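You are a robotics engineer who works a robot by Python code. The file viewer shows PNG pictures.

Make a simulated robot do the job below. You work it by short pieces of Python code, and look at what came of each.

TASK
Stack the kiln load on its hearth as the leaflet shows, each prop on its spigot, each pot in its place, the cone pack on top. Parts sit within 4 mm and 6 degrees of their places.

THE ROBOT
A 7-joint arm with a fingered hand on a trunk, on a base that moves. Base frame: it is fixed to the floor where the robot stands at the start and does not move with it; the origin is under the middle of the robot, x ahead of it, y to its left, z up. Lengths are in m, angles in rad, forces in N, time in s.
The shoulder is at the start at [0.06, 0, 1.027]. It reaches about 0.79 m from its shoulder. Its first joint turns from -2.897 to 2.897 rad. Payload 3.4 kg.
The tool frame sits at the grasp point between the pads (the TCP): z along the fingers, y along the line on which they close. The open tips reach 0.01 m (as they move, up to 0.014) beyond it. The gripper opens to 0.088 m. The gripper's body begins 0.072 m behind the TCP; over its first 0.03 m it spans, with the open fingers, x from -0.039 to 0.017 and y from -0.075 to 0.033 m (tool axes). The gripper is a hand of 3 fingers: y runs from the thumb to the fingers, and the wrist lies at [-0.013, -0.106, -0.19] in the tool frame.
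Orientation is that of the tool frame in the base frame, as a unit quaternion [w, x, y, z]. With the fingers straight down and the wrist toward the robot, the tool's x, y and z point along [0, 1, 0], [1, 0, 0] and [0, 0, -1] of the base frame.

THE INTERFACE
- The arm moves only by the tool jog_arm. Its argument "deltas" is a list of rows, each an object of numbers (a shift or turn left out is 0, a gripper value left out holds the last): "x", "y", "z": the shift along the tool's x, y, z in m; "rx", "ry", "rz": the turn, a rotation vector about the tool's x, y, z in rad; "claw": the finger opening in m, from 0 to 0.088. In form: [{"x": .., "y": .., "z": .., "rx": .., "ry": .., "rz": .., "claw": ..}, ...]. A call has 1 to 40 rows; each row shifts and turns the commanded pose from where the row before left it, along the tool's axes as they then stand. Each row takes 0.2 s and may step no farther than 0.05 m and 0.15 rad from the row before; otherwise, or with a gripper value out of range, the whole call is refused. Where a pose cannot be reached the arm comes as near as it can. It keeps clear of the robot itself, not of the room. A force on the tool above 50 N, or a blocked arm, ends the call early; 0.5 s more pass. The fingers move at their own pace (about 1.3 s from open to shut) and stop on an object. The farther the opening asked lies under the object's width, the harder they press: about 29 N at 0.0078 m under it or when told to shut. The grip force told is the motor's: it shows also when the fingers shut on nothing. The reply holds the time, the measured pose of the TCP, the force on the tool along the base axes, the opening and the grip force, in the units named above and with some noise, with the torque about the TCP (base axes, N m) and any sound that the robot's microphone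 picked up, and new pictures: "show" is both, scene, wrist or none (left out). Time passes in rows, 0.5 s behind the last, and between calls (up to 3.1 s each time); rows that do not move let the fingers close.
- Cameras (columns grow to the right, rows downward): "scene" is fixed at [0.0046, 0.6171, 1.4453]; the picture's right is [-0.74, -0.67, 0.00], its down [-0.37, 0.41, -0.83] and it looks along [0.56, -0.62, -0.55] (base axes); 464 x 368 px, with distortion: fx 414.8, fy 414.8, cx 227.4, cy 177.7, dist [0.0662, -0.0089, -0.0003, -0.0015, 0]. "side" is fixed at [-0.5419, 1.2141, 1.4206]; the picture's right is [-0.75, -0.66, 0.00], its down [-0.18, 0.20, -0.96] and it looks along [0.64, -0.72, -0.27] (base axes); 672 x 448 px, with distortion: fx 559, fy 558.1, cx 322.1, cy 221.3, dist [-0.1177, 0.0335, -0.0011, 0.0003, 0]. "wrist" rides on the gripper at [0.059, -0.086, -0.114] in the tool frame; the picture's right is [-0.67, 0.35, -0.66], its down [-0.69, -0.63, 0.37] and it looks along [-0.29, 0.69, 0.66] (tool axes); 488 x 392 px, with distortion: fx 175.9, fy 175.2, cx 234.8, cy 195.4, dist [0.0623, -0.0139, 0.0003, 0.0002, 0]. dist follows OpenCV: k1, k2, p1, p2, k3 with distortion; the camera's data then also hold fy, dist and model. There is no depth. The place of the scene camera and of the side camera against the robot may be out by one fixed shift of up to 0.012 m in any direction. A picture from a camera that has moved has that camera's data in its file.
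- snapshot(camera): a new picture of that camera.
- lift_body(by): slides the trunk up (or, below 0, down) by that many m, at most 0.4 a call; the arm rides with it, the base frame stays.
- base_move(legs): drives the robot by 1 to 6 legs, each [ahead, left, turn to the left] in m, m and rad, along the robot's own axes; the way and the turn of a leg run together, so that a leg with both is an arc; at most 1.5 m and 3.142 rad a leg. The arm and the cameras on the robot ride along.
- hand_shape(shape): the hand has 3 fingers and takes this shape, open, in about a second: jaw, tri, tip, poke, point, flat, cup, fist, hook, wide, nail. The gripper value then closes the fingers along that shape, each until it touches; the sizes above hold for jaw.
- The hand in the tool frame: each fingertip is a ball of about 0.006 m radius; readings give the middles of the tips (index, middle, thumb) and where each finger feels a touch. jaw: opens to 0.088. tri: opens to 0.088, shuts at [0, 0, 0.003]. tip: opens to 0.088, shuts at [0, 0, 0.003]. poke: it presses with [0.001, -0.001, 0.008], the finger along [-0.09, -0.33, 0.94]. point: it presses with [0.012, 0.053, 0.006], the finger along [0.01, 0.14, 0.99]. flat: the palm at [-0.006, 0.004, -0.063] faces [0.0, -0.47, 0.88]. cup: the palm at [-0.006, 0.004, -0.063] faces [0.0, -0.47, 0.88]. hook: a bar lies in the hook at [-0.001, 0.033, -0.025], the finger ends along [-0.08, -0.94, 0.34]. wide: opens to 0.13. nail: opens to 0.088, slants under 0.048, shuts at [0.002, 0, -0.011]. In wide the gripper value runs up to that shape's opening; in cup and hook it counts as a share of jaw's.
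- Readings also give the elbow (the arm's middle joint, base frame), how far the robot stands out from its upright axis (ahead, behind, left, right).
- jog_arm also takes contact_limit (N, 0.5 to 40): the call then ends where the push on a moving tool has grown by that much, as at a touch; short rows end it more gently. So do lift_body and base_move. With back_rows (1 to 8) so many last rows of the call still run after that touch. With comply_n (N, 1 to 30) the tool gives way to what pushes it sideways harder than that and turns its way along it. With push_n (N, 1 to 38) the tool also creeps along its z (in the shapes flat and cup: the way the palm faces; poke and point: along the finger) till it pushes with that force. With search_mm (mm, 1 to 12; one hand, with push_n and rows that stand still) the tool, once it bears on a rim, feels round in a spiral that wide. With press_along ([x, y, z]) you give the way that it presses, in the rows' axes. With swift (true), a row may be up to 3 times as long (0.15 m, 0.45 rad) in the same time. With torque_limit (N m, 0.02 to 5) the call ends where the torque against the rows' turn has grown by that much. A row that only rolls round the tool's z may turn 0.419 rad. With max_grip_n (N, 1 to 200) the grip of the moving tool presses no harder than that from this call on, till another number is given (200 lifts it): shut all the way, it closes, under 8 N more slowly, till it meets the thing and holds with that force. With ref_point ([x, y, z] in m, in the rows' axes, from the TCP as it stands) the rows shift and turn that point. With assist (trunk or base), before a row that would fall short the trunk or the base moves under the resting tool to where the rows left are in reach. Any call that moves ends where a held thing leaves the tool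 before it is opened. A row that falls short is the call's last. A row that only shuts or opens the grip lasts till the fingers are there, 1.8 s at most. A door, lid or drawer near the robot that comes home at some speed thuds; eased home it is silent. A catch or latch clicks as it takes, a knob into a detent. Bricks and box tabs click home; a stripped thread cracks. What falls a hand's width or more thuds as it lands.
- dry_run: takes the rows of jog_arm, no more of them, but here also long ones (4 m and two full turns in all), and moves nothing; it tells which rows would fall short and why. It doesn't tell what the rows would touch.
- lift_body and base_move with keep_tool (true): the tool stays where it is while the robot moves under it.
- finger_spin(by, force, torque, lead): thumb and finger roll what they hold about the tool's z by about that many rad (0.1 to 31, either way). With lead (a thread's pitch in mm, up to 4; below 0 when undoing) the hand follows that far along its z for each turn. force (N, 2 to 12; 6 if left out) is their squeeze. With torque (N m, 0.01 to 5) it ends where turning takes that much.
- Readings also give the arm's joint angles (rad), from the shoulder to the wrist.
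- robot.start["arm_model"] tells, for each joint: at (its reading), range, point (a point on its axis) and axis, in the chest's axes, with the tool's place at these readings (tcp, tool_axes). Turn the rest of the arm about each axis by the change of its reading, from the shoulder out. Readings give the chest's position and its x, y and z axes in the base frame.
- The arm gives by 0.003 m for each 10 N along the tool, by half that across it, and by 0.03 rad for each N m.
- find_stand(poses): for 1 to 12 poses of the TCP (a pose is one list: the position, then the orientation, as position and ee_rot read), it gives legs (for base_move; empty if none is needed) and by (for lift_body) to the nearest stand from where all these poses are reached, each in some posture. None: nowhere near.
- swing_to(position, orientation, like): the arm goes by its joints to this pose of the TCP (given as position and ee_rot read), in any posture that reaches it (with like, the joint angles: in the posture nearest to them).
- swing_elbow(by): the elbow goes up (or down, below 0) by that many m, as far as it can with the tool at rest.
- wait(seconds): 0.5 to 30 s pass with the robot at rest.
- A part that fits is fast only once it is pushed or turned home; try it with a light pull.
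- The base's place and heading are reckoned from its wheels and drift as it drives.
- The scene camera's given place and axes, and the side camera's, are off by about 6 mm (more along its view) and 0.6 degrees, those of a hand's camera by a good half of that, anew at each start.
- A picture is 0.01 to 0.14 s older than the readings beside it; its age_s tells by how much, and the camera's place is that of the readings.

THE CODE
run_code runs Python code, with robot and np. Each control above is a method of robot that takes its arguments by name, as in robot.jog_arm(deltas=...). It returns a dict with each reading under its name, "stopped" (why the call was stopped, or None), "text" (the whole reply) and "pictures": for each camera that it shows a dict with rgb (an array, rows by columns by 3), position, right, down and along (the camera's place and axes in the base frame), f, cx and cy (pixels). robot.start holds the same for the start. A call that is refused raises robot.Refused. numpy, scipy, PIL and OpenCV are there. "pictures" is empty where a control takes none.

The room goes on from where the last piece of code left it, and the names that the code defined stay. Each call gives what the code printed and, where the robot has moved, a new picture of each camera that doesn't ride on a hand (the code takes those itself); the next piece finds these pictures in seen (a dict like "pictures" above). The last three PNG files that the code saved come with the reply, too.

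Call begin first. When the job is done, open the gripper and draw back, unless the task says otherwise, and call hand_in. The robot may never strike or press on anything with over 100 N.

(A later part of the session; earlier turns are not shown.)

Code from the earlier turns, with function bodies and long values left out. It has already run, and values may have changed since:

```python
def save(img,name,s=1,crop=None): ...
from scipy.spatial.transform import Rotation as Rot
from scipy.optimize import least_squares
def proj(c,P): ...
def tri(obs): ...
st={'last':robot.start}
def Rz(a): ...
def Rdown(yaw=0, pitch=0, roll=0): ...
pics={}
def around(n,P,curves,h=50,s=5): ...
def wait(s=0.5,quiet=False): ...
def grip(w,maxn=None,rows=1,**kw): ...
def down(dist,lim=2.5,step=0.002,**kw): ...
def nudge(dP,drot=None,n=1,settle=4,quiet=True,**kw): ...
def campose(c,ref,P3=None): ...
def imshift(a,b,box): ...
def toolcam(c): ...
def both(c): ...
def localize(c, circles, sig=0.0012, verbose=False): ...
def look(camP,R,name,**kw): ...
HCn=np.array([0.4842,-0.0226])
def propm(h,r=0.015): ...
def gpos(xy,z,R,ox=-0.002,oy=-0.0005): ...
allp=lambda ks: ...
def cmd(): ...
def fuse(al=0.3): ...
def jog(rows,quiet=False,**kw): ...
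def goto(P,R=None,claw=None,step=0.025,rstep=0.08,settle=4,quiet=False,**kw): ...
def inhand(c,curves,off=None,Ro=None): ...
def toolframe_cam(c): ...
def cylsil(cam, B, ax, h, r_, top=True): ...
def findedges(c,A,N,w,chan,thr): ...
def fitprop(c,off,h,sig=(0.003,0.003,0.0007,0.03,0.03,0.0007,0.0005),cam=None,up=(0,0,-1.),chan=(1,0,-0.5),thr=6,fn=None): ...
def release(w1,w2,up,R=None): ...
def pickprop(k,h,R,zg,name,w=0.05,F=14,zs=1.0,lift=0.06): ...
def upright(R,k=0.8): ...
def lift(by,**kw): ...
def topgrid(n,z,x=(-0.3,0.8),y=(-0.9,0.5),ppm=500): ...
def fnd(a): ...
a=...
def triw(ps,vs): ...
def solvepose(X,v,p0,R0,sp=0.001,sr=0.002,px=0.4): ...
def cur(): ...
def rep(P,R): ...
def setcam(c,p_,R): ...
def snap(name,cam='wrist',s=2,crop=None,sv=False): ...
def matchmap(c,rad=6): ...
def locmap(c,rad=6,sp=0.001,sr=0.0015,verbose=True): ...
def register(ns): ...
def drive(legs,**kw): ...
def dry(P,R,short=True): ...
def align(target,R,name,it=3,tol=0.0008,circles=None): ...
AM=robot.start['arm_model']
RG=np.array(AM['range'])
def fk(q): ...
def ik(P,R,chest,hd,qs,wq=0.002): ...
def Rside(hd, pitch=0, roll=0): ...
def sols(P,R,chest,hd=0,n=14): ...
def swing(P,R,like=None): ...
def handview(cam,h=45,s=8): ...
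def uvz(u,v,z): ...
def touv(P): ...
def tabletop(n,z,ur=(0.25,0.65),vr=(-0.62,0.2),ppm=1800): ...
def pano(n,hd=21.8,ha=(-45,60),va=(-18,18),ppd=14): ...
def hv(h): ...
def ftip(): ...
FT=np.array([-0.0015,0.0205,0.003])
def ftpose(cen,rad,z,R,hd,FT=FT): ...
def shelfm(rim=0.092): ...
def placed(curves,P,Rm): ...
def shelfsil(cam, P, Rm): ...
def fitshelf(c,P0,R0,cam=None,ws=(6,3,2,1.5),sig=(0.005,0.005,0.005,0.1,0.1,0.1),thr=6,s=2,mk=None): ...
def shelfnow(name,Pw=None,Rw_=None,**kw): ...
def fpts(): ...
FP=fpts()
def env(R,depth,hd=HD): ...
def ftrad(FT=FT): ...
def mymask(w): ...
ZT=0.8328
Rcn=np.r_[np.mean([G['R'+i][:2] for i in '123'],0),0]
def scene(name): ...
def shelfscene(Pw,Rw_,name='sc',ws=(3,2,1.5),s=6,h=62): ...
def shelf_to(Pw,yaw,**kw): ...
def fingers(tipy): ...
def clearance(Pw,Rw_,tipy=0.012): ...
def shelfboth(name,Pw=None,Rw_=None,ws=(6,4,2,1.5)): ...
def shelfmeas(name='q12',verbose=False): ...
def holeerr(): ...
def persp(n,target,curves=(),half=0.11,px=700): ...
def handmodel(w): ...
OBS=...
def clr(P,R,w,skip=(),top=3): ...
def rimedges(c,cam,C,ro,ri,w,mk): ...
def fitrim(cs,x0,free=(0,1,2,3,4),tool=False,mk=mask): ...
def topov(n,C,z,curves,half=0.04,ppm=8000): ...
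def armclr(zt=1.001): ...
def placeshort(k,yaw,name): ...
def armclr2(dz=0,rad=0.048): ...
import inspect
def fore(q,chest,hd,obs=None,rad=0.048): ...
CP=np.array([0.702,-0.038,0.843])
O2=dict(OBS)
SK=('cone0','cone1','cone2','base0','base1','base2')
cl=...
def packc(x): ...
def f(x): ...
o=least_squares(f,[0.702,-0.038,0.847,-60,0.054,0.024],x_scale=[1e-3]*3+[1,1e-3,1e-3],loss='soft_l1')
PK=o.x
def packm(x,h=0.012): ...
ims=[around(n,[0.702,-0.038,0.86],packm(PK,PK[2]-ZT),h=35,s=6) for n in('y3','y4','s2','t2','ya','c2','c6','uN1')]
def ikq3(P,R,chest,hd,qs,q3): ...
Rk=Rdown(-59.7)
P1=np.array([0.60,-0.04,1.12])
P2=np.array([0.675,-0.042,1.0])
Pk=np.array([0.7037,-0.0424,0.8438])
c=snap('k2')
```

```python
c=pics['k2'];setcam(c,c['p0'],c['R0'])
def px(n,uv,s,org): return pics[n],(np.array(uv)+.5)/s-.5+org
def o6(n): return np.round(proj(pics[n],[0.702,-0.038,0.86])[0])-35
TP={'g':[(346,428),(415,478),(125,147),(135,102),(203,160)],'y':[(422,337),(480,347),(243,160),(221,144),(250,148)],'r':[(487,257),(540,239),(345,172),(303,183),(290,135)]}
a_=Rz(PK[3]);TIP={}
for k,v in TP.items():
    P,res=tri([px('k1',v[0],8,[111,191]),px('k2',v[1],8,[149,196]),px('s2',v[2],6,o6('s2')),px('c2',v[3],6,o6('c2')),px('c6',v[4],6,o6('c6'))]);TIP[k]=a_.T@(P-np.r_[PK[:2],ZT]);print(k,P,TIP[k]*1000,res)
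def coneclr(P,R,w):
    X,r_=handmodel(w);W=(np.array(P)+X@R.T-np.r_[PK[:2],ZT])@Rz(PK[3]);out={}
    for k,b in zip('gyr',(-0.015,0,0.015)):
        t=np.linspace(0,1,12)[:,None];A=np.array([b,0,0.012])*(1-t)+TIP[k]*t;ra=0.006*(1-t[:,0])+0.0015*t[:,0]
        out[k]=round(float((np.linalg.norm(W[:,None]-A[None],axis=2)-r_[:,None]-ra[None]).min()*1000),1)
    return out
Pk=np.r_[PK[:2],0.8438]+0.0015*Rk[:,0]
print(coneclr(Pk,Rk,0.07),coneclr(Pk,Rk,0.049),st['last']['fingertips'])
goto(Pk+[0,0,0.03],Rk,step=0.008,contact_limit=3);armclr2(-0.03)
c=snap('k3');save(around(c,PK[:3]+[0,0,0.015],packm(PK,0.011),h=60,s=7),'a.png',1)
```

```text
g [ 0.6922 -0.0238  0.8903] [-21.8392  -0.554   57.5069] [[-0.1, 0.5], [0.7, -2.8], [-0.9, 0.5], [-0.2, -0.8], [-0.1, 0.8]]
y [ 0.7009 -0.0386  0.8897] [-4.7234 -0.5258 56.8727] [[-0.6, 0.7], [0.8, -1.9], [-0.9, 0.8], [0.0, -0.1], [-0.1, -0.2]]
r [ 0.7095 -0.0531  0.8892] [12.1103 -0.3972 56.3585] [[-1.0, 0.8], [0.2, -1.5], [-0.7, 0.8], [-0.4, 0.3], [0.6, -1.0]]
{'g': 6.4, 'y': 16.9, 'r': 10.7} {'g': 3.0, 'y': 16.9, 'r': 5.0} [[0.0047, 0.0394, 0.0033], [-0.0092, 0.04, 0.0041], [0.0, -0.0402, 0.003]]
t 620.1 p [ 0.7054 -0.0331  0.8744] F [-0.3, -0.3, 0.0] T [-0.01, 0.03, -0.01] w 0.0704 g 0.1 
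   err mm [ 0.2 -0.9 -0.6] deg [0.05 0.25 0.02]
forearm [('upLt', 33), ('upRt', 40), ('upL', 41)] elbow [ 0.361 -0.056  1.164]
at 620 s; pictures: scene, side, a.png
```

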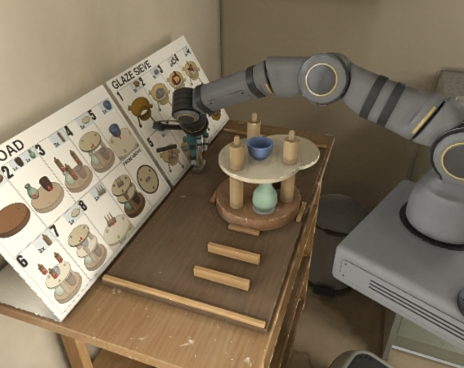

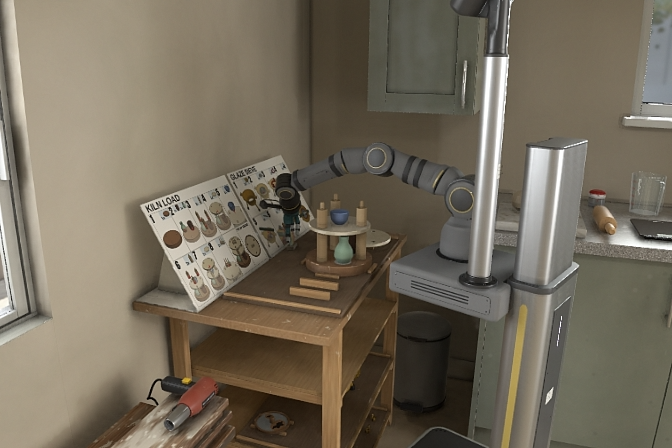

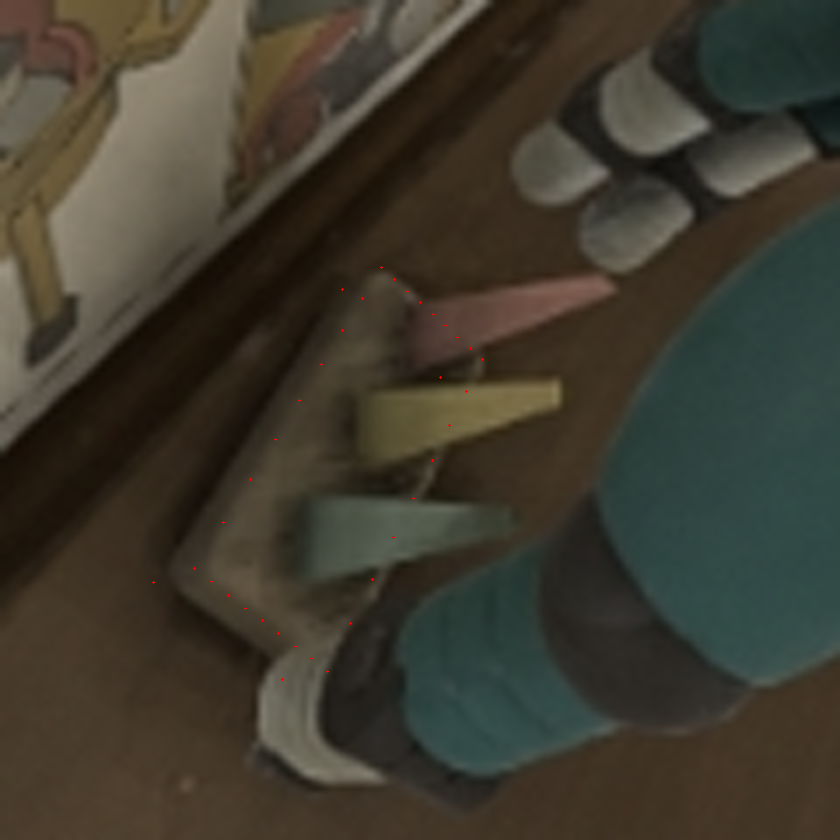

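```python
Pk=np.r_[PK[:2],0.8445]+0.0007*Rk[:,0]
goto(Pk+[0,0,0.008],Rk,step=0.005,contact_limit=2.5,quiet=True)
r=goto(Pk,Rk,step=0.002,contact_limit=2);armclr2();print(r['text'][:400])
c=snap('k4');save(around(c,PK[:3]+[0,0,0.015],packm(PK,0.011),h=60,s=7),'a.png',1)
```

```text
t 624.1 p [ 0.7064 -0.0346  0.8444] F [-0.5, 0.2, 0.2] T [-0.01, -0.01, -0.02] w 0.0704 g 0.0 
   err mm [-1.4  0.2  0.1] deg [-0.19 -0.17  0.02]
forearm [('upLt', 27), ('upRt', 34), ('upL', 36)] elbow [ 0.366 -0.054  1.146]
t: 624.1
position: [0.7064, -0.0346, 0.8444]
ee_rot: [-0.002, 0.964, 0.265, -0.001]
wrist_force: [-0.5, 0.2, 0.2]
mean force: [0.31, -0.33, -0.13]
wrist_torque: [-0.01, -0.01, -0.02]
gripper_width: 0.0704
grasp_force: 0.0
shape: jaw
fingertips: [[0.0047, 0.0394, 0.0033], [-0.0092, 0.04, 0.0041], [0.0, -0.0402, 0.003]]
joint angles: [-0.145, 1.244, 0.274, 0.82, -1.011, 1.11, 1.745]
elbow: [0.3634,
at 624 s; pictures: scene, side, a.png
```

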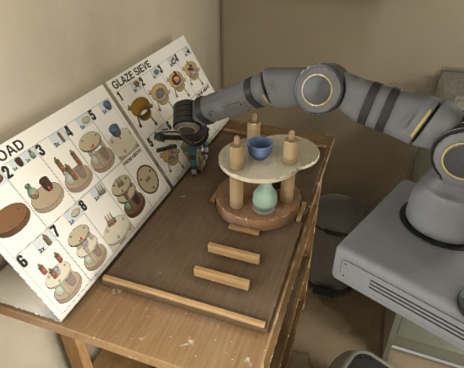

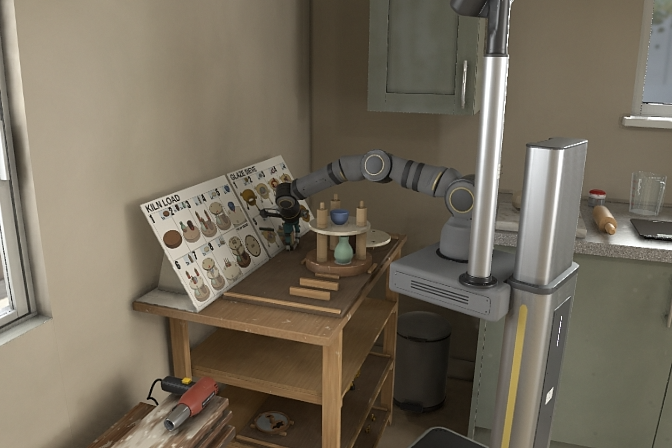

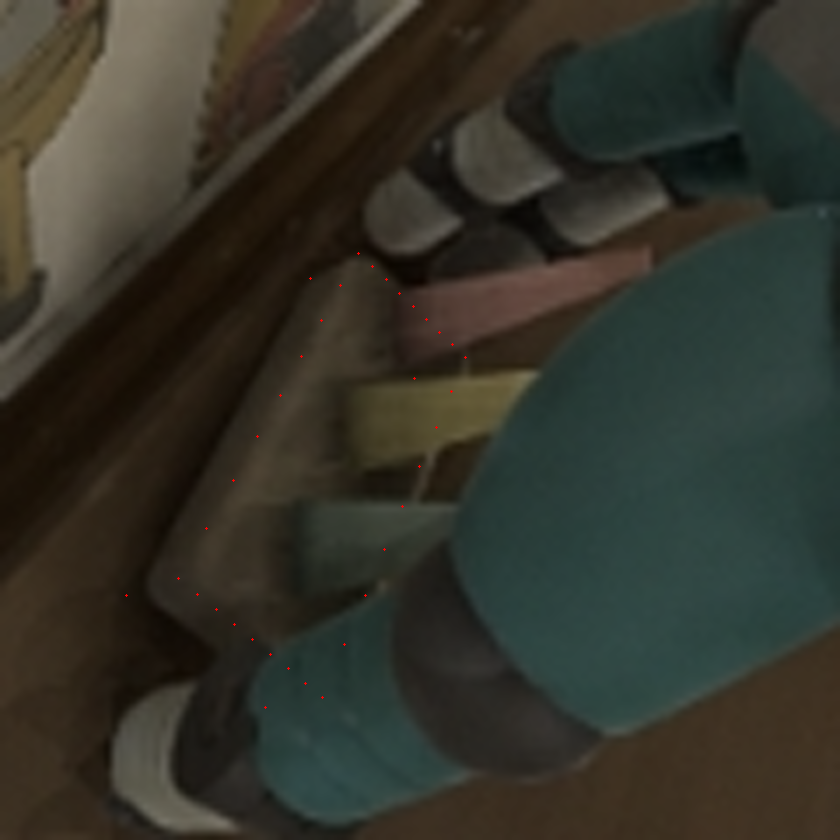

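```python
Pk=Pk-[0,0,0.001]-0.0008*Rk[:,0]
goto(Pk,Rk,step=0.001,contact_limit=2)
grip(0.058,rows=1);r=grip(0.0,maxn=7,rows=2);print(r['text'][:700])
c=snap('k5');save(around(c,PK[:3]+[0,0,0.015],packm(PK,0.011),h=60,s=7),'a.png',1)
```

```text
t 625.5 p [ 0.7057 -0.0327  0.844 ] F [-0.8, -0.5, -0.7] T [-0.01, 0.05, -0.02] w 0.0704 g 0.1 
   err mm [-1.4 -2.1 -0.5] deg [-0.19 -0.17  0.02]
t 627.1 p [ 0.7057 -0.0327  0.844 ] F [-0.2, 0.1, 0.1] T [0.01, -0.02, 0.02] w 0.0597 g 0.0 
t 628.6 p [ 0.7057 -0.0327  0.8438] F [0.3, 0.1, 0.1] T [0.02, 0.0, -0.02] w 0.0473 g 7.1 
t: 628.6
position: [0.7057, -0.0327, 0.8438]
ee_rot: [-0.002, 0.964, 0.265, -0.001]
wrist_force: [0.3, 0.1, 0.1]
mean force: [-0.23, -0.13, 0.02]
wrist_torque: [0.02, 0.0, -0.02]
gripper_width: 0.0473
grasp_force: 7.1
shape: jaw
fingertips: [[0.0052, 0.0271, 0.0028], [-0.0089, 0.029, 0.0032], [0.0001, -0.0335, 0.0023]]
touch: [[0.0051, 0.0238, 0.0027], [-0.0093, 0.0237, 0.003], [-0.0001, -0.0281, 0.001]]
joint angles: [-0.145, 1.243, 0.272, 0.831, -1.012, 1.105, 1.752]
elbow: [0.3676, -0.049, 1.1466]
joints allow a turn about the tool's z of: [0.175, -2.269]
trunk travel left (down, up): [-0.569, 0.021]
robot x, y, heading: [0.0563, -0.0943, 0.005]
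stands out: [0.688, 0.272, 0.259, 0.259]
ch
at 629 s; pictures: scene, side, a.png
```

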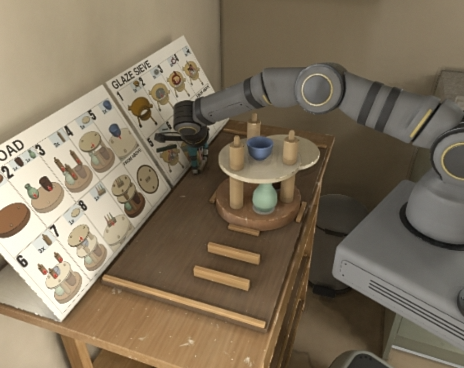

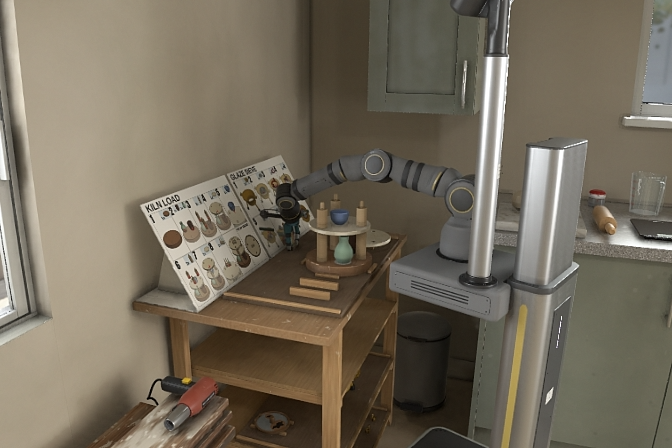

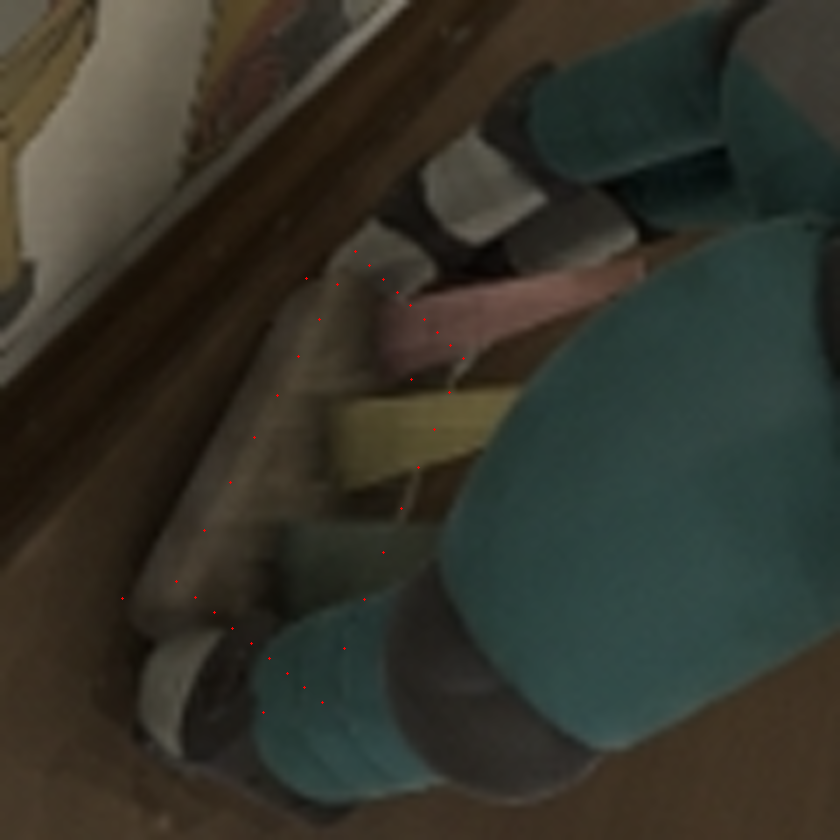

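```python
goto(Pk+[0,0,0.012],Rk,step=0.004,quiet=True);print(st['last']['gripper_width'],st['last'].get('touch'))
goto(Pk+[0,0,0.06],Rk,step=0.01,quiet=True)
W1=uvz(0.62,-0.29,0.97);W2=uvz(0.60,-0.08,0.97);W3=uvz(0.565,0.02,0.93)
path=[(W1,Rk),(W2,Rdown(-30)),(W3,Rdown(21.8))]
from scipy.spatial.transform import Slerp
def pathclr(path,w,skip=SK):
    P0,R0=cmd()
    for P,R in path:
        sl=Slerp([0,1],Rot.from_matrix([R0,R]));print(min((clr(P0+(P-P0)*t,sl(t).as_matrix(),w,skip=skip,top=1)[0] for t in np.linspace(0,1,12)),key=lambda a:a[1]));P0,R0=P,R
pathclr(path,0.05)
for P,R in path:
    if not dry(P,R): break
    goto(P,R,step=0.015,rstep=0.06);armclr2()
print(st['last']['gripper_width'],st['last'].get('touch'))
c=snap('k6',sv=True);locmap(c)
```

```text
0.0478 [[0.0046, 0.023, 0.0031], [-0.0085, 0.0243, 0.0018], [0.0006, -0.0285, 0.0028]]
('leaflet', 52)
('stack', 63)
('upLt', 93)
every row is in reach
t 633.9 p [ 0.6852 -0.031   0.9697] F [0.1, -0.2, -0.6] T [-0.02, -0.01, -0.01] w 0.0478 g 6.9 
   err mm [-1.2 -0.5  0.3] deg [-0.19 -0.17  0.02]
forearm [('upLt', 109), ('upRt', 117), ('upL', 123)] elbow [ 0.337 -0.067  1.228]
every row is in reach
t 637.8 p [0.5852 0.154  0.9694] F [-0.1, -0.5, 0.2] T [-0.02, -0.02, -0.05] w 0.0478 g 6.6 
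   err mm [0.7 1.2 0.6] deg [ 0.16 -0.04  0.05]
forearm [('upLt', 134), ('upL', 144), ('stack', 182)] elbow [ 0.29  -0.023  1.274]
every row is in reach
t 641.9 p [0.5173 0.2333 0.9306] F [-0.6, 0.5, -0.3] T [0.0, -0.02, 0.02] w 0.0478 g 6.7 
   err mm [-1.7  1.2 -0.6] deg [0.06 0.09 0.09]
forearm [('upLt', 119), ('upL', 122), ('stack', 148)] elbow [ 0.275 -0.038  1.293]
0.0478 [[0.0046, 0.0227, 0.0026], [-0.009, 0.0235, 0.0025], [0.0004, -0.0279, 0.0031]]
locmap n 214 res 0.29 d mm [-0.2  1.1 -0.7] deg [0.04 0.05 0.04]
at 642 s; pictures: scene, side, k6.png
```

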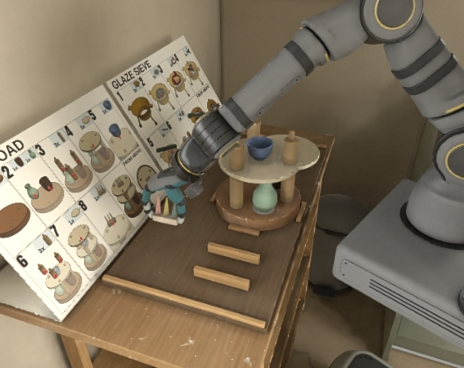

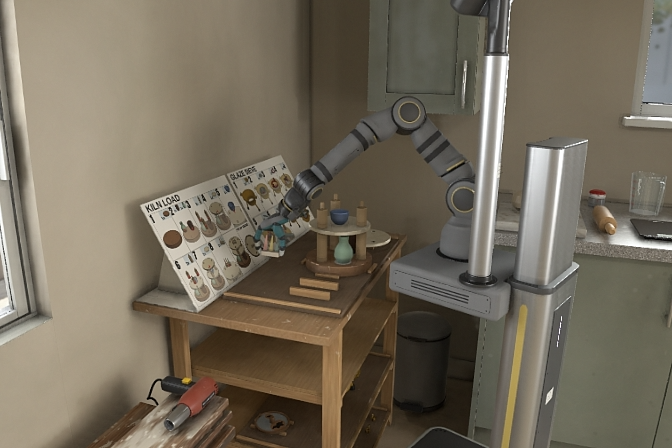

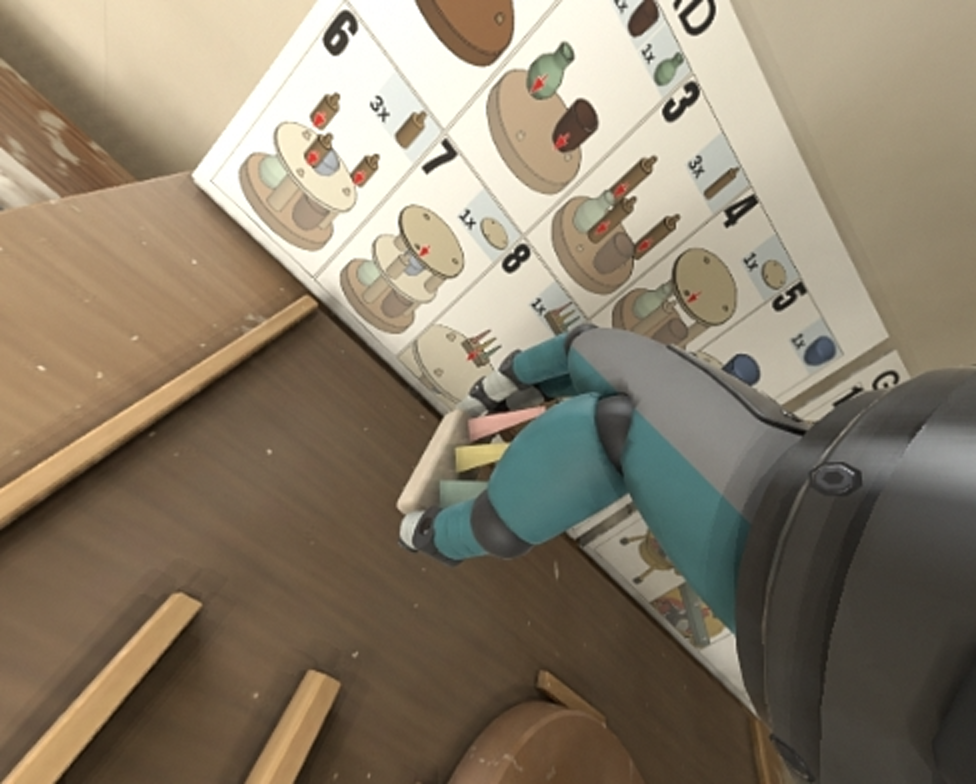

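```python
R2=Rdown(21.8);PT=uvz(0.565,0.02,0.8435)
print(armclr2(-0.087),clr(PT,R2,0.07,skip=SK))
goto(PT+[0,0,0.04],R2,step=0.012,quiet=True);a=armclr2(-0.04)
assert a>20
goto(PT+[0,0,0.006],R2,step=0.008,contact_limit=3);armclr2()
r=down(0.009,lim=1.5,step=0.001);print(r['text'][:500]);print(cur()[0])
c=snap('k7');save(around(c,PT,[],h=60,s=7),'a.png',1)
```

```text
Traceback (most recent call last):
  File "code99", line 2, in <module>
    print(armclr2(-0.087),clr(PT,R2,0.07,skip=SK))
          ~~~~~~~^^^^^^^^
  File "code85", line 3, in armclr2
    r=st['last'];pts=fk(r['joint angles'])[2];ch=np.array(r['chest position']);A=np.array(r['chest axes']).T
                     ~~^^^^^^^^^^^^^^^^^^^
  File "code45", line 11, in fk
    pts.append(R@PT[i]+t);Ri=Rot.from_rotvec(AX[i]*(q[i]-q0[i])).as_matrix();t=R@(PT[i]-Ri@PT[i])+t;R=R@Ri
               ~^~~~~~
ValueError: matmul: Input operand 1 does not have enough dimensions (has 0, gufunc core with signature (n?,k),(k,m?)->(n?,m?) requires 1)
at 642 s; pictures: none, as the robot has not moved
```

```python
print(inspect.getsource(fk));am=robot.start['arm_model'];print(str(am)[:900])
import types,dis
mine={'TP','TIP','CP','PK','SK','O2','W1','W2','W3','R2','P1','P2','FT3','cl','px','path','a_','PT','Pk','Rk','fore','o6','packm','packc'}
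def gl(co):
    s={i.argval for i in dis.get_instructions(co) if i.opname=='LOAD_GLOBAL'}
    for k in co.co_consts:
        if isinstance(k,types.CodeType): s|=gl(k)
    return s
for k_,v_ in list(globals().items()):
    if isinstance(v_,types.FunctionType) and v_.__code__.co_filename.startswith('code'):
        s_=gl(v_.__code__)&mine
        if s_: print(k_,v_.__code__.co_filename,s_)
```

```text
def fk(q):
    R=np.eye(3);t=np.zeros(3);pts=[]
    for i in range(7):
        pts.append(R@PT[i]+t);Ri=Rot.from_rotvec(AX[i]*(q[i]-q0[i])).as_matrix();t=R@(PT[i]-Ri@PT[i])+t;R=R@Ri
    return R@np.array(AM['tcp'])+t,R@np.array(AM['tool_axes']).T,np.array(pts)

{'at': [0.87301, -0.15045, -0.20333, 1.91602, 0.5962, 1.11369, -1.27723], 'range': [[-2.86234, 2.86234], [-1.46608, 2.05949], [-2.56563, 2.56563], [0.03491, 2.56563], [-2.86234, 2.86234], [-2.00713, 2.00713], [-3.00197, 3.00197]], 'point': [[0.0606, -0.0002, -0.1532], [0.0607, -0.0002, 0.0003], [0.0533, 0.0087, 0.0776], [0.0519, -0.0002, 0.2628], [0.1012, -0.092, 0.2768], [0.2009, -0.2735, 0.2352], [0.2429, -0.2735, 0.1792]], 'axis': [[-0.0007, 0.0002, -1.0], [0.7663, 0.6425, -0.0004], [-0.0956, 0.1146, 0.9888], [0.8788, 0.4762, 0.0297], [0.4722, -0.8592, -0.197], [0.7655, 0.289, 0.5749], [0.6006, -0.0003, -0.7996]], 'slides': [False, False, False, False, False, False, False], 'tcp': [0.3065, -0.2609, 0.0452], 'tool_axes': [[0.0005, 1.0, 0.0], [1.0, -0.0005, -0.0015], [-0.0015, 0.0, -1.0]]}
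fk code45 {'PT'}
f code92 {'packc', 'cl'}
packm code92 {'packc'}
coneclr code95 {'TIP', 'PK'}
at 642 s; pictures: none, as the robot has not moved
```

```python
PT=np.array(AM['point'])
r=st['last'];print(np.array(r['chest position'])+np.array(r['chest axes']).T@fk(r['joint angles'])[0],r['position'])
Rt=Rdown(21.8);Ptmp=uvz(0.565,0.02,0.8435)
print(armclr2(-0.087),clr(Ptmp,Rt,0.07,skip=SK))
goto(Ptmp+[0,0,0.04],Rt,step=0.012,quiet=True);a=armclr2(-0.04)
assert a>20
goto(Ptmp+[0,0,0.006],Rt,step=0.008,contact_limit=3);armclr2()
r=down(0.009,lim=1.5,step=0.001);print(r['text'][:500]);print(cur()[0])
c=snap('k7');save(around(c,Ptmp,[],h=60,s=7),'a.png',1)
```

```text
[0.5151 0.2339 0.9316] [0.5173, 0.2333, 0.9306]
forearm [('upL', 86), ('stack', 88), ('upLt', 89)] elbow [ 0.275 -0.038  1.293]
86 [('leaflet', 52), ('stack', 77), ('upL', 79)]
forearm [('upL', 84), ('stack', 87), ('upLt', 87)] elbow [ 0.292 -0.023  1.273]
t 645.9 p [0.515  0.2343 0.8491] F [-0.4, 0.6, -1.0] T [0.03, -0.01, -0.01] w 0.0478 g 7.1 
   err mm [0.6 0.2 0.4] deg [0.06 0.09 0.09]
forearm [('upL', 84), ('upLt', 87), ('stack', 90)] elbow [ 0.302 -0.013  1.257]
t 648.4 p [0.5144 0.2334 0.8435] F [0.9, -0.1, 0.7] T [-0.02, 0.03, -0.02] w 0.0478 g 6.7 STOP:stopped in row 10: the force on the tool changed by as much as was asked; the commanded pose now lies on the row's line, as far along as the tool got
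t: 648.4
position: [0.5144, 0.2334, 0.8435]
ee_rot: [0.001, 0.558, 0.83, -0.001]
wrist_force: [0.9, -0.1, 0.7]
wrist_torque: [-0.02, 0.03, -0.02]
gripper_width: 0.0478
grasp_force: 6.7
shape: jaw
fingertips: [[0.0052, 0.0271, 0.0028], [-0.0089, 0.029, 0.0032], [-0.0001, -0.0327, 0.0029]]
touch: [[0.0052, 0.0236, 0.0031], [-0.0094, 0.0242, 0.0029], [0.0001, -0.0273, 0.0034]]
joint angles: [-0.372, 0.812, 0.433, 1.747, -1.686, 0.428, 1.744]
elbow: [0.3038, -0.0074, 1.254]
joints allow a turn about
[0.5159 0.2273 0.8435]
at 648 s; pictures: scene, side, a.png
```

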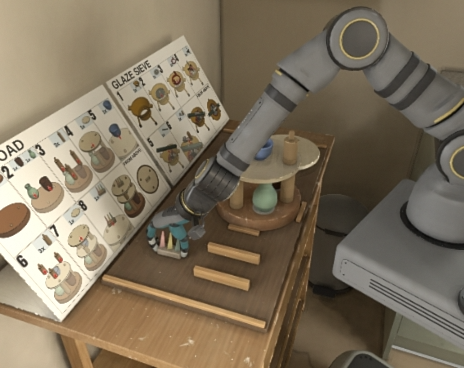

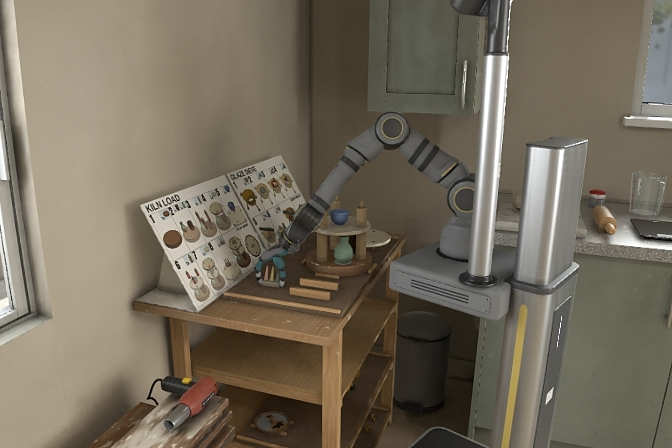

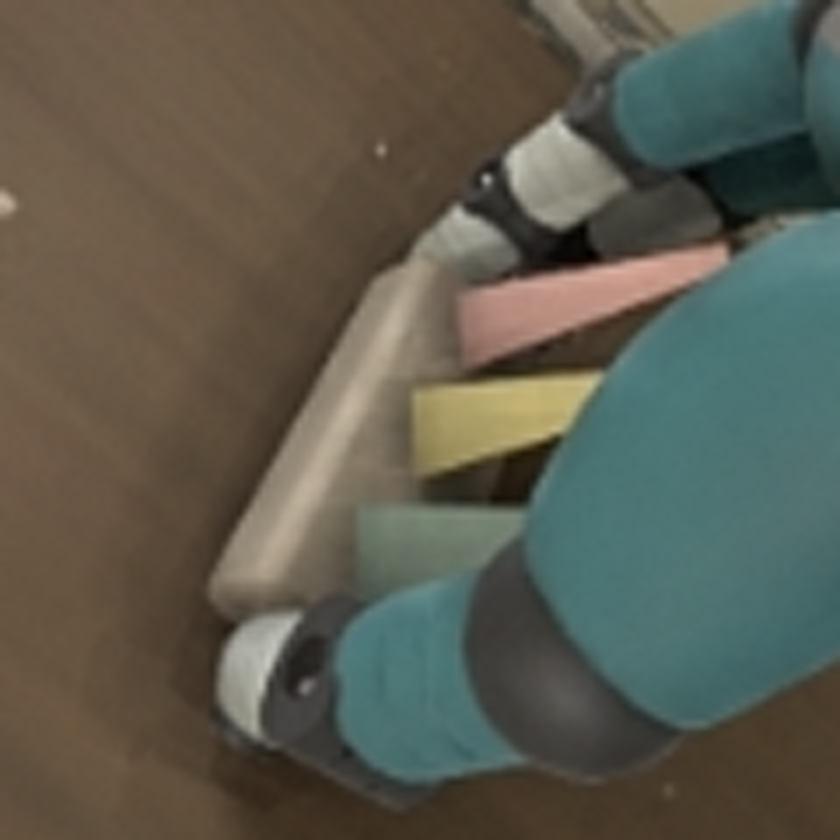

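```python
st['Ptmp']=cur()[0].copy()
release(0.058,0.069,0.075,Rt)
c=snap('k8');locmap(c)
PK2=np.r_[st['Ptmp'][:2]-0.0018*Rt[:2,1]-0.0012*Rt[:2,0],0.8445,21.8,0.052,0.021]
im1=around(c,PK2[:3]+[0,0,0.015],packm(PK2,0.0117),h=45,s=8)
goto(uvz(0.56,-0.03,1.0),Rdown(0),step=0.02)
c=snap('k9',sv=True);locmap(c)
save(np.hstack([im1,around(c,PK2[:3]+[0,0,0.015],packm(PK2,0.0117),h=45,s=8)]),'a.png',1)
```

```text
locmap n 224 res 0.32 d mm [ 1.   0.1 -0.6] deg [-0.01  0.04  0.04]
t 654.7 p [0.5283 0.1866 1.001 ] F [-0.6, 0.8, -0.4] T [0.0, 0.01, 0.0] w 0.069 g 0.1 
   err mm [ 1.7 -0.3 -1. ] deg [-0.32  0.16 -0.18]
locmap n 390 res 0.25 d mm [ 0.7  1.1 -1.3] deg [-0.04  0.02  0.12]
at 655 s; pictures: scene, side, k9.png, a.png
```

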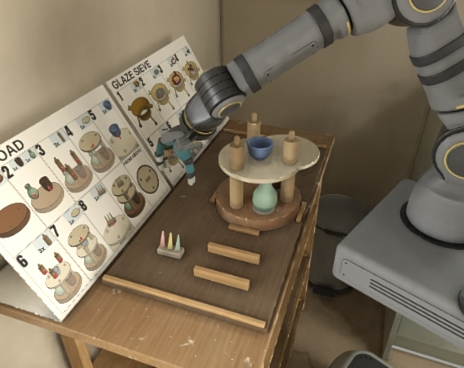

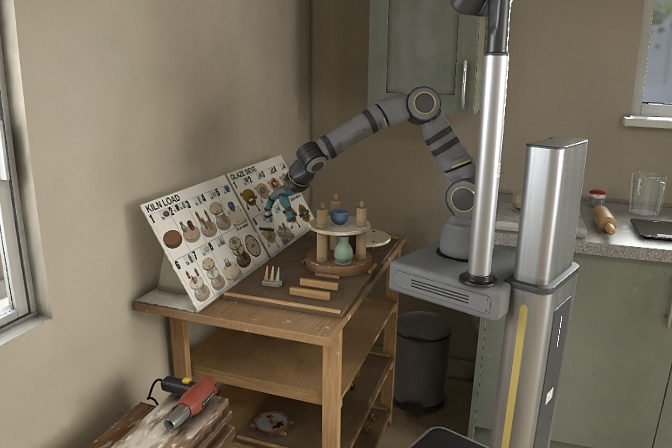

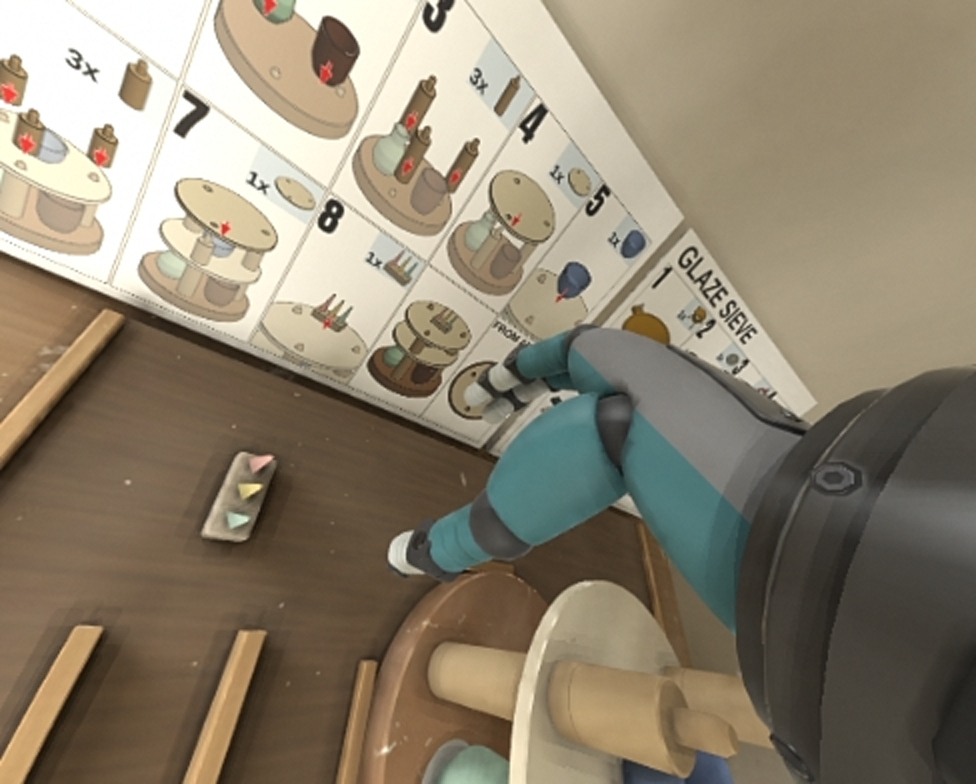

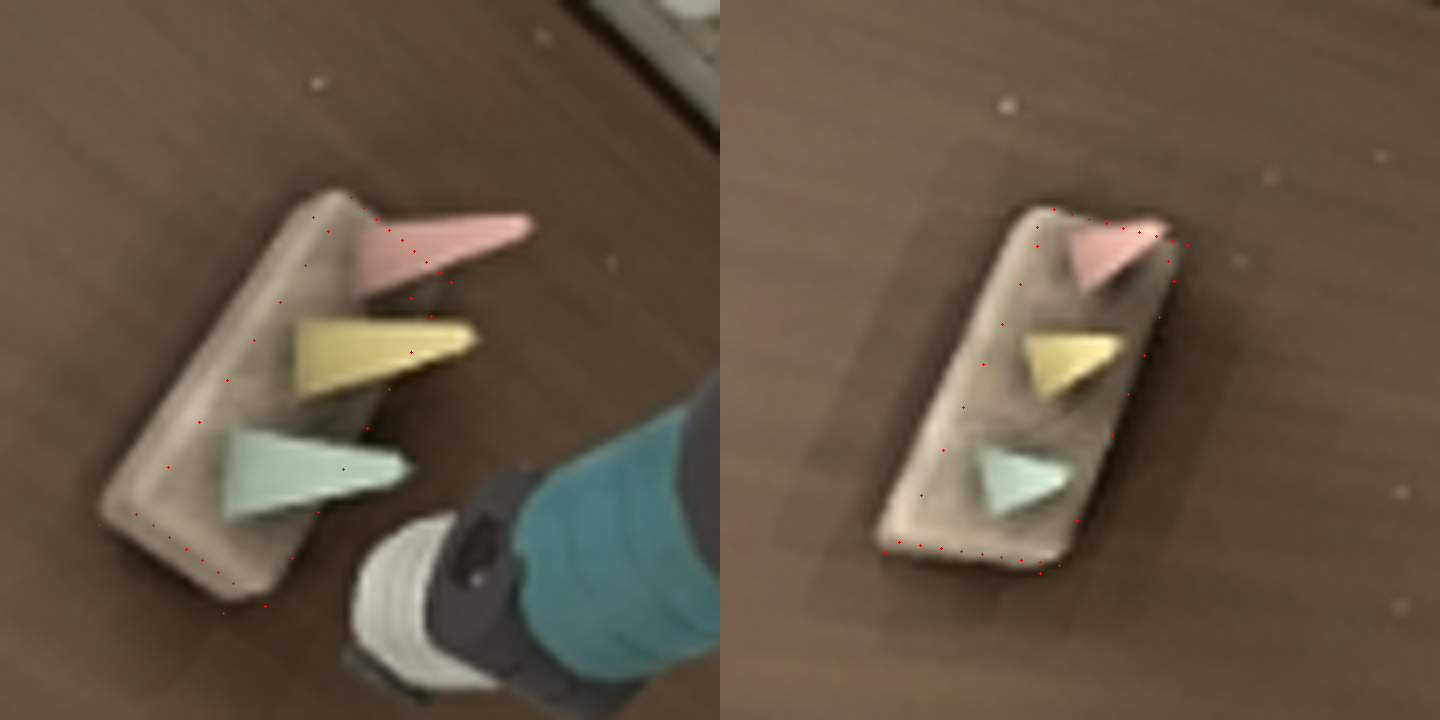

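```python
for k in list(OBS):
    if k.startswith(('cone','base')): OBS.pop(k)
OBS['pack']=(PK2[:2].copy(),0.03,0.892)
print(st['sP'],st['sR'],FT,FP.shape)
sP0,sR0=st['sP'].copy(),st['sR'].copy()
# hand in the shelf frame with x = radial outward through the grip
n_=sR0[:,2];g=-sP0-n_*(n_@-sP0);g/=np.linalg.norm(g);B=np.array([g,np.cross(n_,g),n_])
for w in(0.006,0.019):
    X,r_=handmodel(w);W=(X-sP0)@B.T
    rad=np.hypot(W[:,0],W[:,1]);a=rad-0.092;b=W[:,2]+0.0549
    d_=np.where((a>0)&(b>0),np.hypot(a,b),np.maximum(a,b))-r_
    i=np.argsort(d_)[:4];print(w,np.round(np.c_[W[i],r_[i],d_[i]]*1000,1))
X,r_=fingers(0.009);print(np.round(np.c_[(X-sP0)@B.T,r_]*1000,1))
```

```text
[-0.0087  0.034   0.0719] [[ 0.4285 -0.8984  0.0968]
 [ 0.3736  0.0786 -0.9243]
 [ 0.8227  0.4322  0.3693]] [-0.0015  0.0205  0.003 ] (48, 4)
0.006 [[ 95.1  -6.2 -40.3   8.    6.9]
 [ 91.1  -5.8 -39.4   8.    7.5]
 [ 99.1  -6.5 -41.3   8.    7.5]
 [ 91.1  -5.8 -39.4   7.    8.5]]
0.019 [[ 94.5  -5.8 -43.7   8.    3.5]
 [ 90.5  -5.4 -43.2   8.    3.7]
 [ 98.5  -6.1 -44.3   8.    4.6]
 [ 90.5  -5.4 -43.2   7.    4.7]]
[[ 76.5   6.4  -1.9   6. ]
 [ 77.1   6.6  -2.9   6. ]
 [ 77.7   6.7  -4.    6.1]
 [ 78.3   6.9  -5.1   6.1]
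 [ 78.9   7.1  -6.1   6.2]
 [ 79.5   7.2  -7.2   6.2]
 [ 80.1   7.4  -8.3   6.3]
 [ 80.7   7.5  -9.4   6.3]
 [ 81.3   7.7 -10.4   6.4]
 [ 81.9   7.8 -11.5   6.4]
 [ 82.4   8.  -12.6   6.5]
 [ 83.    8.1 -13.6   6.5]
 [ 83.    8.1 -13.6   6.5]
 [ 84.3   8.3 -15.    6.5]
 [ 85.6   8.4 -16.3   6.6]
 [ 86.9   8.5 -17.6   6.6]
 [ 88.2   8.7 -19.    6.7]
 [ 89.5   8.8 -20.3   6.7]
 [ 90.7   8.9 -21.6   6.8]
 [ 92.    9.1 -22.9   6.8]
 [ 93.3   9.2 -24.3   6.9]
 [ 94.6   9.4 -25.6   6.9]
 [ 95.9   9.5 -26.9   7. ]
 [ 97.2   9.6 -28.3   7. ]
 [ 74.7  -8.1  -3.8   6. ]
 [ 74.8  -8.   -5.1   6. ]
 [ 74.9  -7.9  -6.4   6.1]
 [ 75.   -7.8  -7.6   6.1]
 [ 75.2  -7.6  -8.9   6.2]
 [ 75.3  -7.5 -10.2   6.2]
 [ 75.4  -7.4 -11.5   6.3]
 [ 75.5  -7.3 -12.7   6.3]
 [ 75.6  -7.2 -14.    6.4]
 [ 75.7  -7.  -15.3   6.4]
 [ 75.9  -6.9 -16.6   6.5]
 [ 76.   -6.8 -17.8   6.5]
 [ 76.   -6.8 -17.8   6.5]
 [ 77.3  -6.7 -19.8   6.5]
 [ 78.7  -6.6 -21.8   6.6]
 [ 80.1  -6.5 -23.7   6.6]
 [ 81.5  -6.4 -25.7   6.7]
 [ 82.9  -6.4 -27.7   6.7]
 [ 84.2  -6.3 -29.6   6.8]
 [ 85.6  -6.2 -31.6   6.8]
 [ 87.   -6.1 -33.5   6.9]
 [ 88.4  -6.  -35.5   6.9]
 [ 89.7  -5.9 -37.5   7. ]
 [ 91.1  -5.8 -39.4   7. ]
 [ 97.2   9.6 -28.3   8. ]
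 [100.8   9.4 -30.    8. ]
 [104.3   9.2 -31.8   8. ]
 [107.9   9.  -33.6   8. ]
 [111.5   8.8 -35.4   8. ]
 [115.1   8.6 -37.2   8. ]
 [118.7   8.4 -38.9   8. ]
 [122.3   8.3 -40.7   8. ]
 [125.9   8.1 -42.5   8. ]
 [129.5   7.9 -44.3   8. ]
 [133.1   7.7 -46.    8. ]
 [136.6   7.5 -47.8   8. ]
 [ 91.1  -5.8 -39.4   8. ]
 [ 95.1  -6.2 -40.3   8. ]
 [ 99.1  -6.5 -41.3   8. ]
 [103.1  -6.8 -42.2   8. ]
 [107.   -7.1 -43.1   8. ]
 [111.   -7.4 -44.    8. ]
 [115.   -7.8 -44.9   8. ]
 [119.   -8.1 -45.8   8. ]
 [123.   -8.4 -46.7   8. ]
 [127.   -8.7 -47.6   8. ]
 [130.9  -9.  -48.5   8. ]
 [134.9  -9.4 -49.5   8. ]]
at 655 s; pictures: none, as the robot has not moved
```

```python
goto(uvz(0.52,-0.03,1.14),Rdown(0),step=0.03,quiet=True)
Pq=np.array([0.43,-0.08,1.16])
if dry(Pq,Rdown(0)):
    goto(Pq,Rdown(0),claw=0.03,step=0.03)
    lift(-0.125,keep_tool=True)
    print(st['last']['chest position'],st['last']['joint angles'])
    drive([[-0.166,-0.086,0]],contact_limit=10);wait();st['C']=cur()
    print(cur()[0],st['last']['chest position'])
HD=21.8;Rc3=np.r_[Rcn[:2],0.8522]
ch=np.array(st['last']['chest position']);qs=np.array([0.38,0.28,-0.17,2.14,1.43,0.69,1.06])
for nm,R,P in(('pre',Rside(HD,30,20),np.array([0.40,-0.28,1.12])),('in',Rside(HD,30,20),ftpose(Rc3,0.066,0.842,Rside(HD,30,20),HD)),('lvl',Rside(HD,3,0),ftpose(Rc3,0.066,0.85,Rside(HD,3,0),HD)),('up',Rside(HD,-23,0),ftpose(Rc3,0.07,0.9,Rside(HD,-23,0),HD)),('hi',Rside(HD,-23,0),ftpose(Rc3,0.07,1.06,Rside(HD,-23,0),HD)),('pl',Rside(67,-23,0),ftpose(np.r_[HCn,0],0.07,1.05,Rside(67,-23,0),67)),('pl2',Rside(67,-23,0),ftpose(np.r_[HCn,0],0.07,1.012,Rside(67,-23,0),67)),('out',Rside(67,-23,0),ftpose(np.r_[HCn,0],0.13,1.012,Rside(67,-23,0),67))):
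    q,e=ik(P,R,ch,0,qs);qs=q;pts=fk(q)[2]+ch;print(nm,q.round(2),'e %.3f'%e,'elbow',pts[3].round(2),'wrist',pts[5].round(2))
```

```text
every row is in reach
t 660.0 p [ 0.4298 -0.0748  1.1587] F [-0.3, 0.6, -0.8] T [0.04, 0.0, -0.04] w 0.0307 g 0.1 
   err mm [1.2 0.2 1.3] deg [ 0.08 -0.08 -0.02]
t 662.4 p [ 0.4299 -0.076   1.1593] F [0.0, -0.5, 0.5] T [-0.02, 0.03, -0.01] w 0.0307 g 0.0 
[0.0537, -0.0977, 0.974] [0.045, -0.417, 0.045, 1.691, 0.021, 1.225, 0.0]
t 666.7 p [ 0.2677 -0.1608  1.1578] F [0.6, -0.2, -0.3] T [0.03, -0.01, -0.01] w 0.0307 g 0.1 
[-0.1096, -0.1831, 0.006]
t 667.2 p [ 0.268  -0.1604  1.1578] F [0.1, 0.3, -0.2] T [0.0, -0.03, -0.01] w 0.0307 g 0.0 
[ 0.2663 -0.1645  1.1578] [-0.1102, -0.1824, 0.9738]
pre [-0.11  0.26 -0.7   1.2   0.64  1.64  2.51] e 0.000 elbow [ 0.04 -0.19  1.22] wrist [ 0.3  -0.34  1.3 ]
in [-0.17  0.79 -0.73  1.38  1.06  1.17  2.18] e 0.000 elbow [ 0.16 -0.17  1.14] wrist [ 0.41 -0.33  1.04]
lvl [ 0.29  0.49 -0.07  1.9   1.54  0.56  1.11] e 0.000 elbow [ 0.1  -0.23  1.19] wrist [ 0.32 -0.32  0.99]
up [1.18 0.73 0.84 2.04 1.97 0.6  0.25] e 0.000 elbow [ 0.05 -0.35  1.15] wrist [ 0.28 -0.33  0.94]
hi [1.15 0.2  0.77 1.95 1.66 0.69 1.05] e 0.000 elbow [ 0.   -0.24  1.22] wrist [ 0.28 -0.33  1.1 ]
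pl [1.06 0.62 1.06 1.66 0.94 0.99 1.29] e 0.000 elbow [ 0.06 -0.31  1.18] wrist [ 0.36 -0.29  1.09]
pl2 [1.04 0.7  1.03 1.7  0.93 0.95 1.19] e 0.000 elbow [ 0.07 -0.32  1.16] wrist [ 0.36 -0.29  1.05]
out [1.23 0.72 1.09 1.73 0.83 1.05 1.21] e 0.000 elbow [ 0.04 -0.35  1.16] wrist [ 0.33 -0.35  1.05]
at 667 s; pictures: scene, side
```

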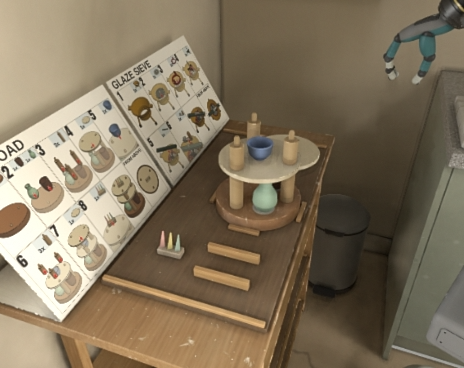

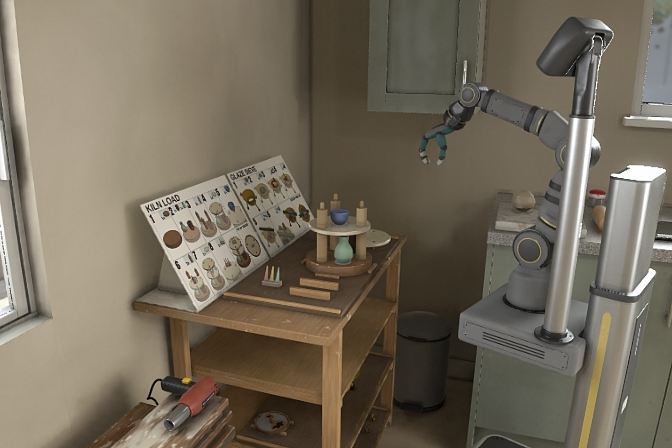

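```python
snap('r1')
P=np.array([0.35,-0.24,1.10]);R=Rside(HD,10,5)
q,e=ik(P,R,ch,0,np.array([0.3,0.1,-0.1,1.6,1.0,1.0,1.6]));print(q.round(2),e)
swing(P,R,like=q)
snap('r2')
goto([0.40,-0.24,1.03],Rside(HD+10,10,5),step=0.025);snap('r3')
goto([0.42,-0.27,0.97],Rside(HD,20,12),step=0.025);snap('r4',sv=True)
register(['r1','r2','r3','r4']);print(st['last']['joint angles'],st['last']['elbow'])
c=pics['r4'];Ps_,Rs_,im,txt=fitshelf(c,Rc3,Rz(36.7),cam=c,ws=(4,3,2,1.5),s=2,sig=(0.004,0.004,0.0005,0.005,0.005,0.05));print(Ps_,np.degrees(np.arctan2(Rs_[1,0],Rs_[0,0])),txt);save(im,'r4.png',1)
```

```text
[ 1.01 -0.34  0.44  1.96  0.85  1.17  2.03] 4.300494887111711e-06
t 669.7 p [ 0.3524 -0.2358  1.1005] F [-0.3, 1.0, -0.4] T [0.0, 0.02, 0.01] w 0.0307 g 0.0 
[0.983, -0.326, 0.428, 1.953, 0.834, 1.157, 2.044] [-0.0669, -0.1295, 1.2315]
t 671.9 p [ 0.4031 -0.2353  1.0298] F [0.5, 0.3, 0.2] T [0.01, 0.02, 0.01] w 0.0307 g 0.1 
   err mm [-0.8  0.5  0.2] deg [-0.28  0.19  0.08]
t 674.1 p [ 0.4225 -0.2634  0.9697] F [0.8, 0.4, 0.4] T [0.03, 0.02, 0.03] w 0.0307 g 0.0 
   err mm [ 0.  -1.3  0.3] deg [0.36 0.17 0.05]
register: shift mm [-2.2 -1.9] deg -0.21 [288, 188, 143, 119] per-picture mm [[0.0, 0.2, 0.5], [0.1, -0.1, -0.2], [-0.2, -0.2, -1.0], [-0.0, 0.1, -0.6]]
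[0.845, 0.171, 0.48, 1.824, 0.536, 0.887, 2.22] [0.0135, -0.2274, 1.2275]
[ 0.5559 -0.2329  0.8519] 36.78565192400514 n [74, 43, 24, 24, 24] res 0.10
at 674 s; pictures: scene, side, r4.png
```

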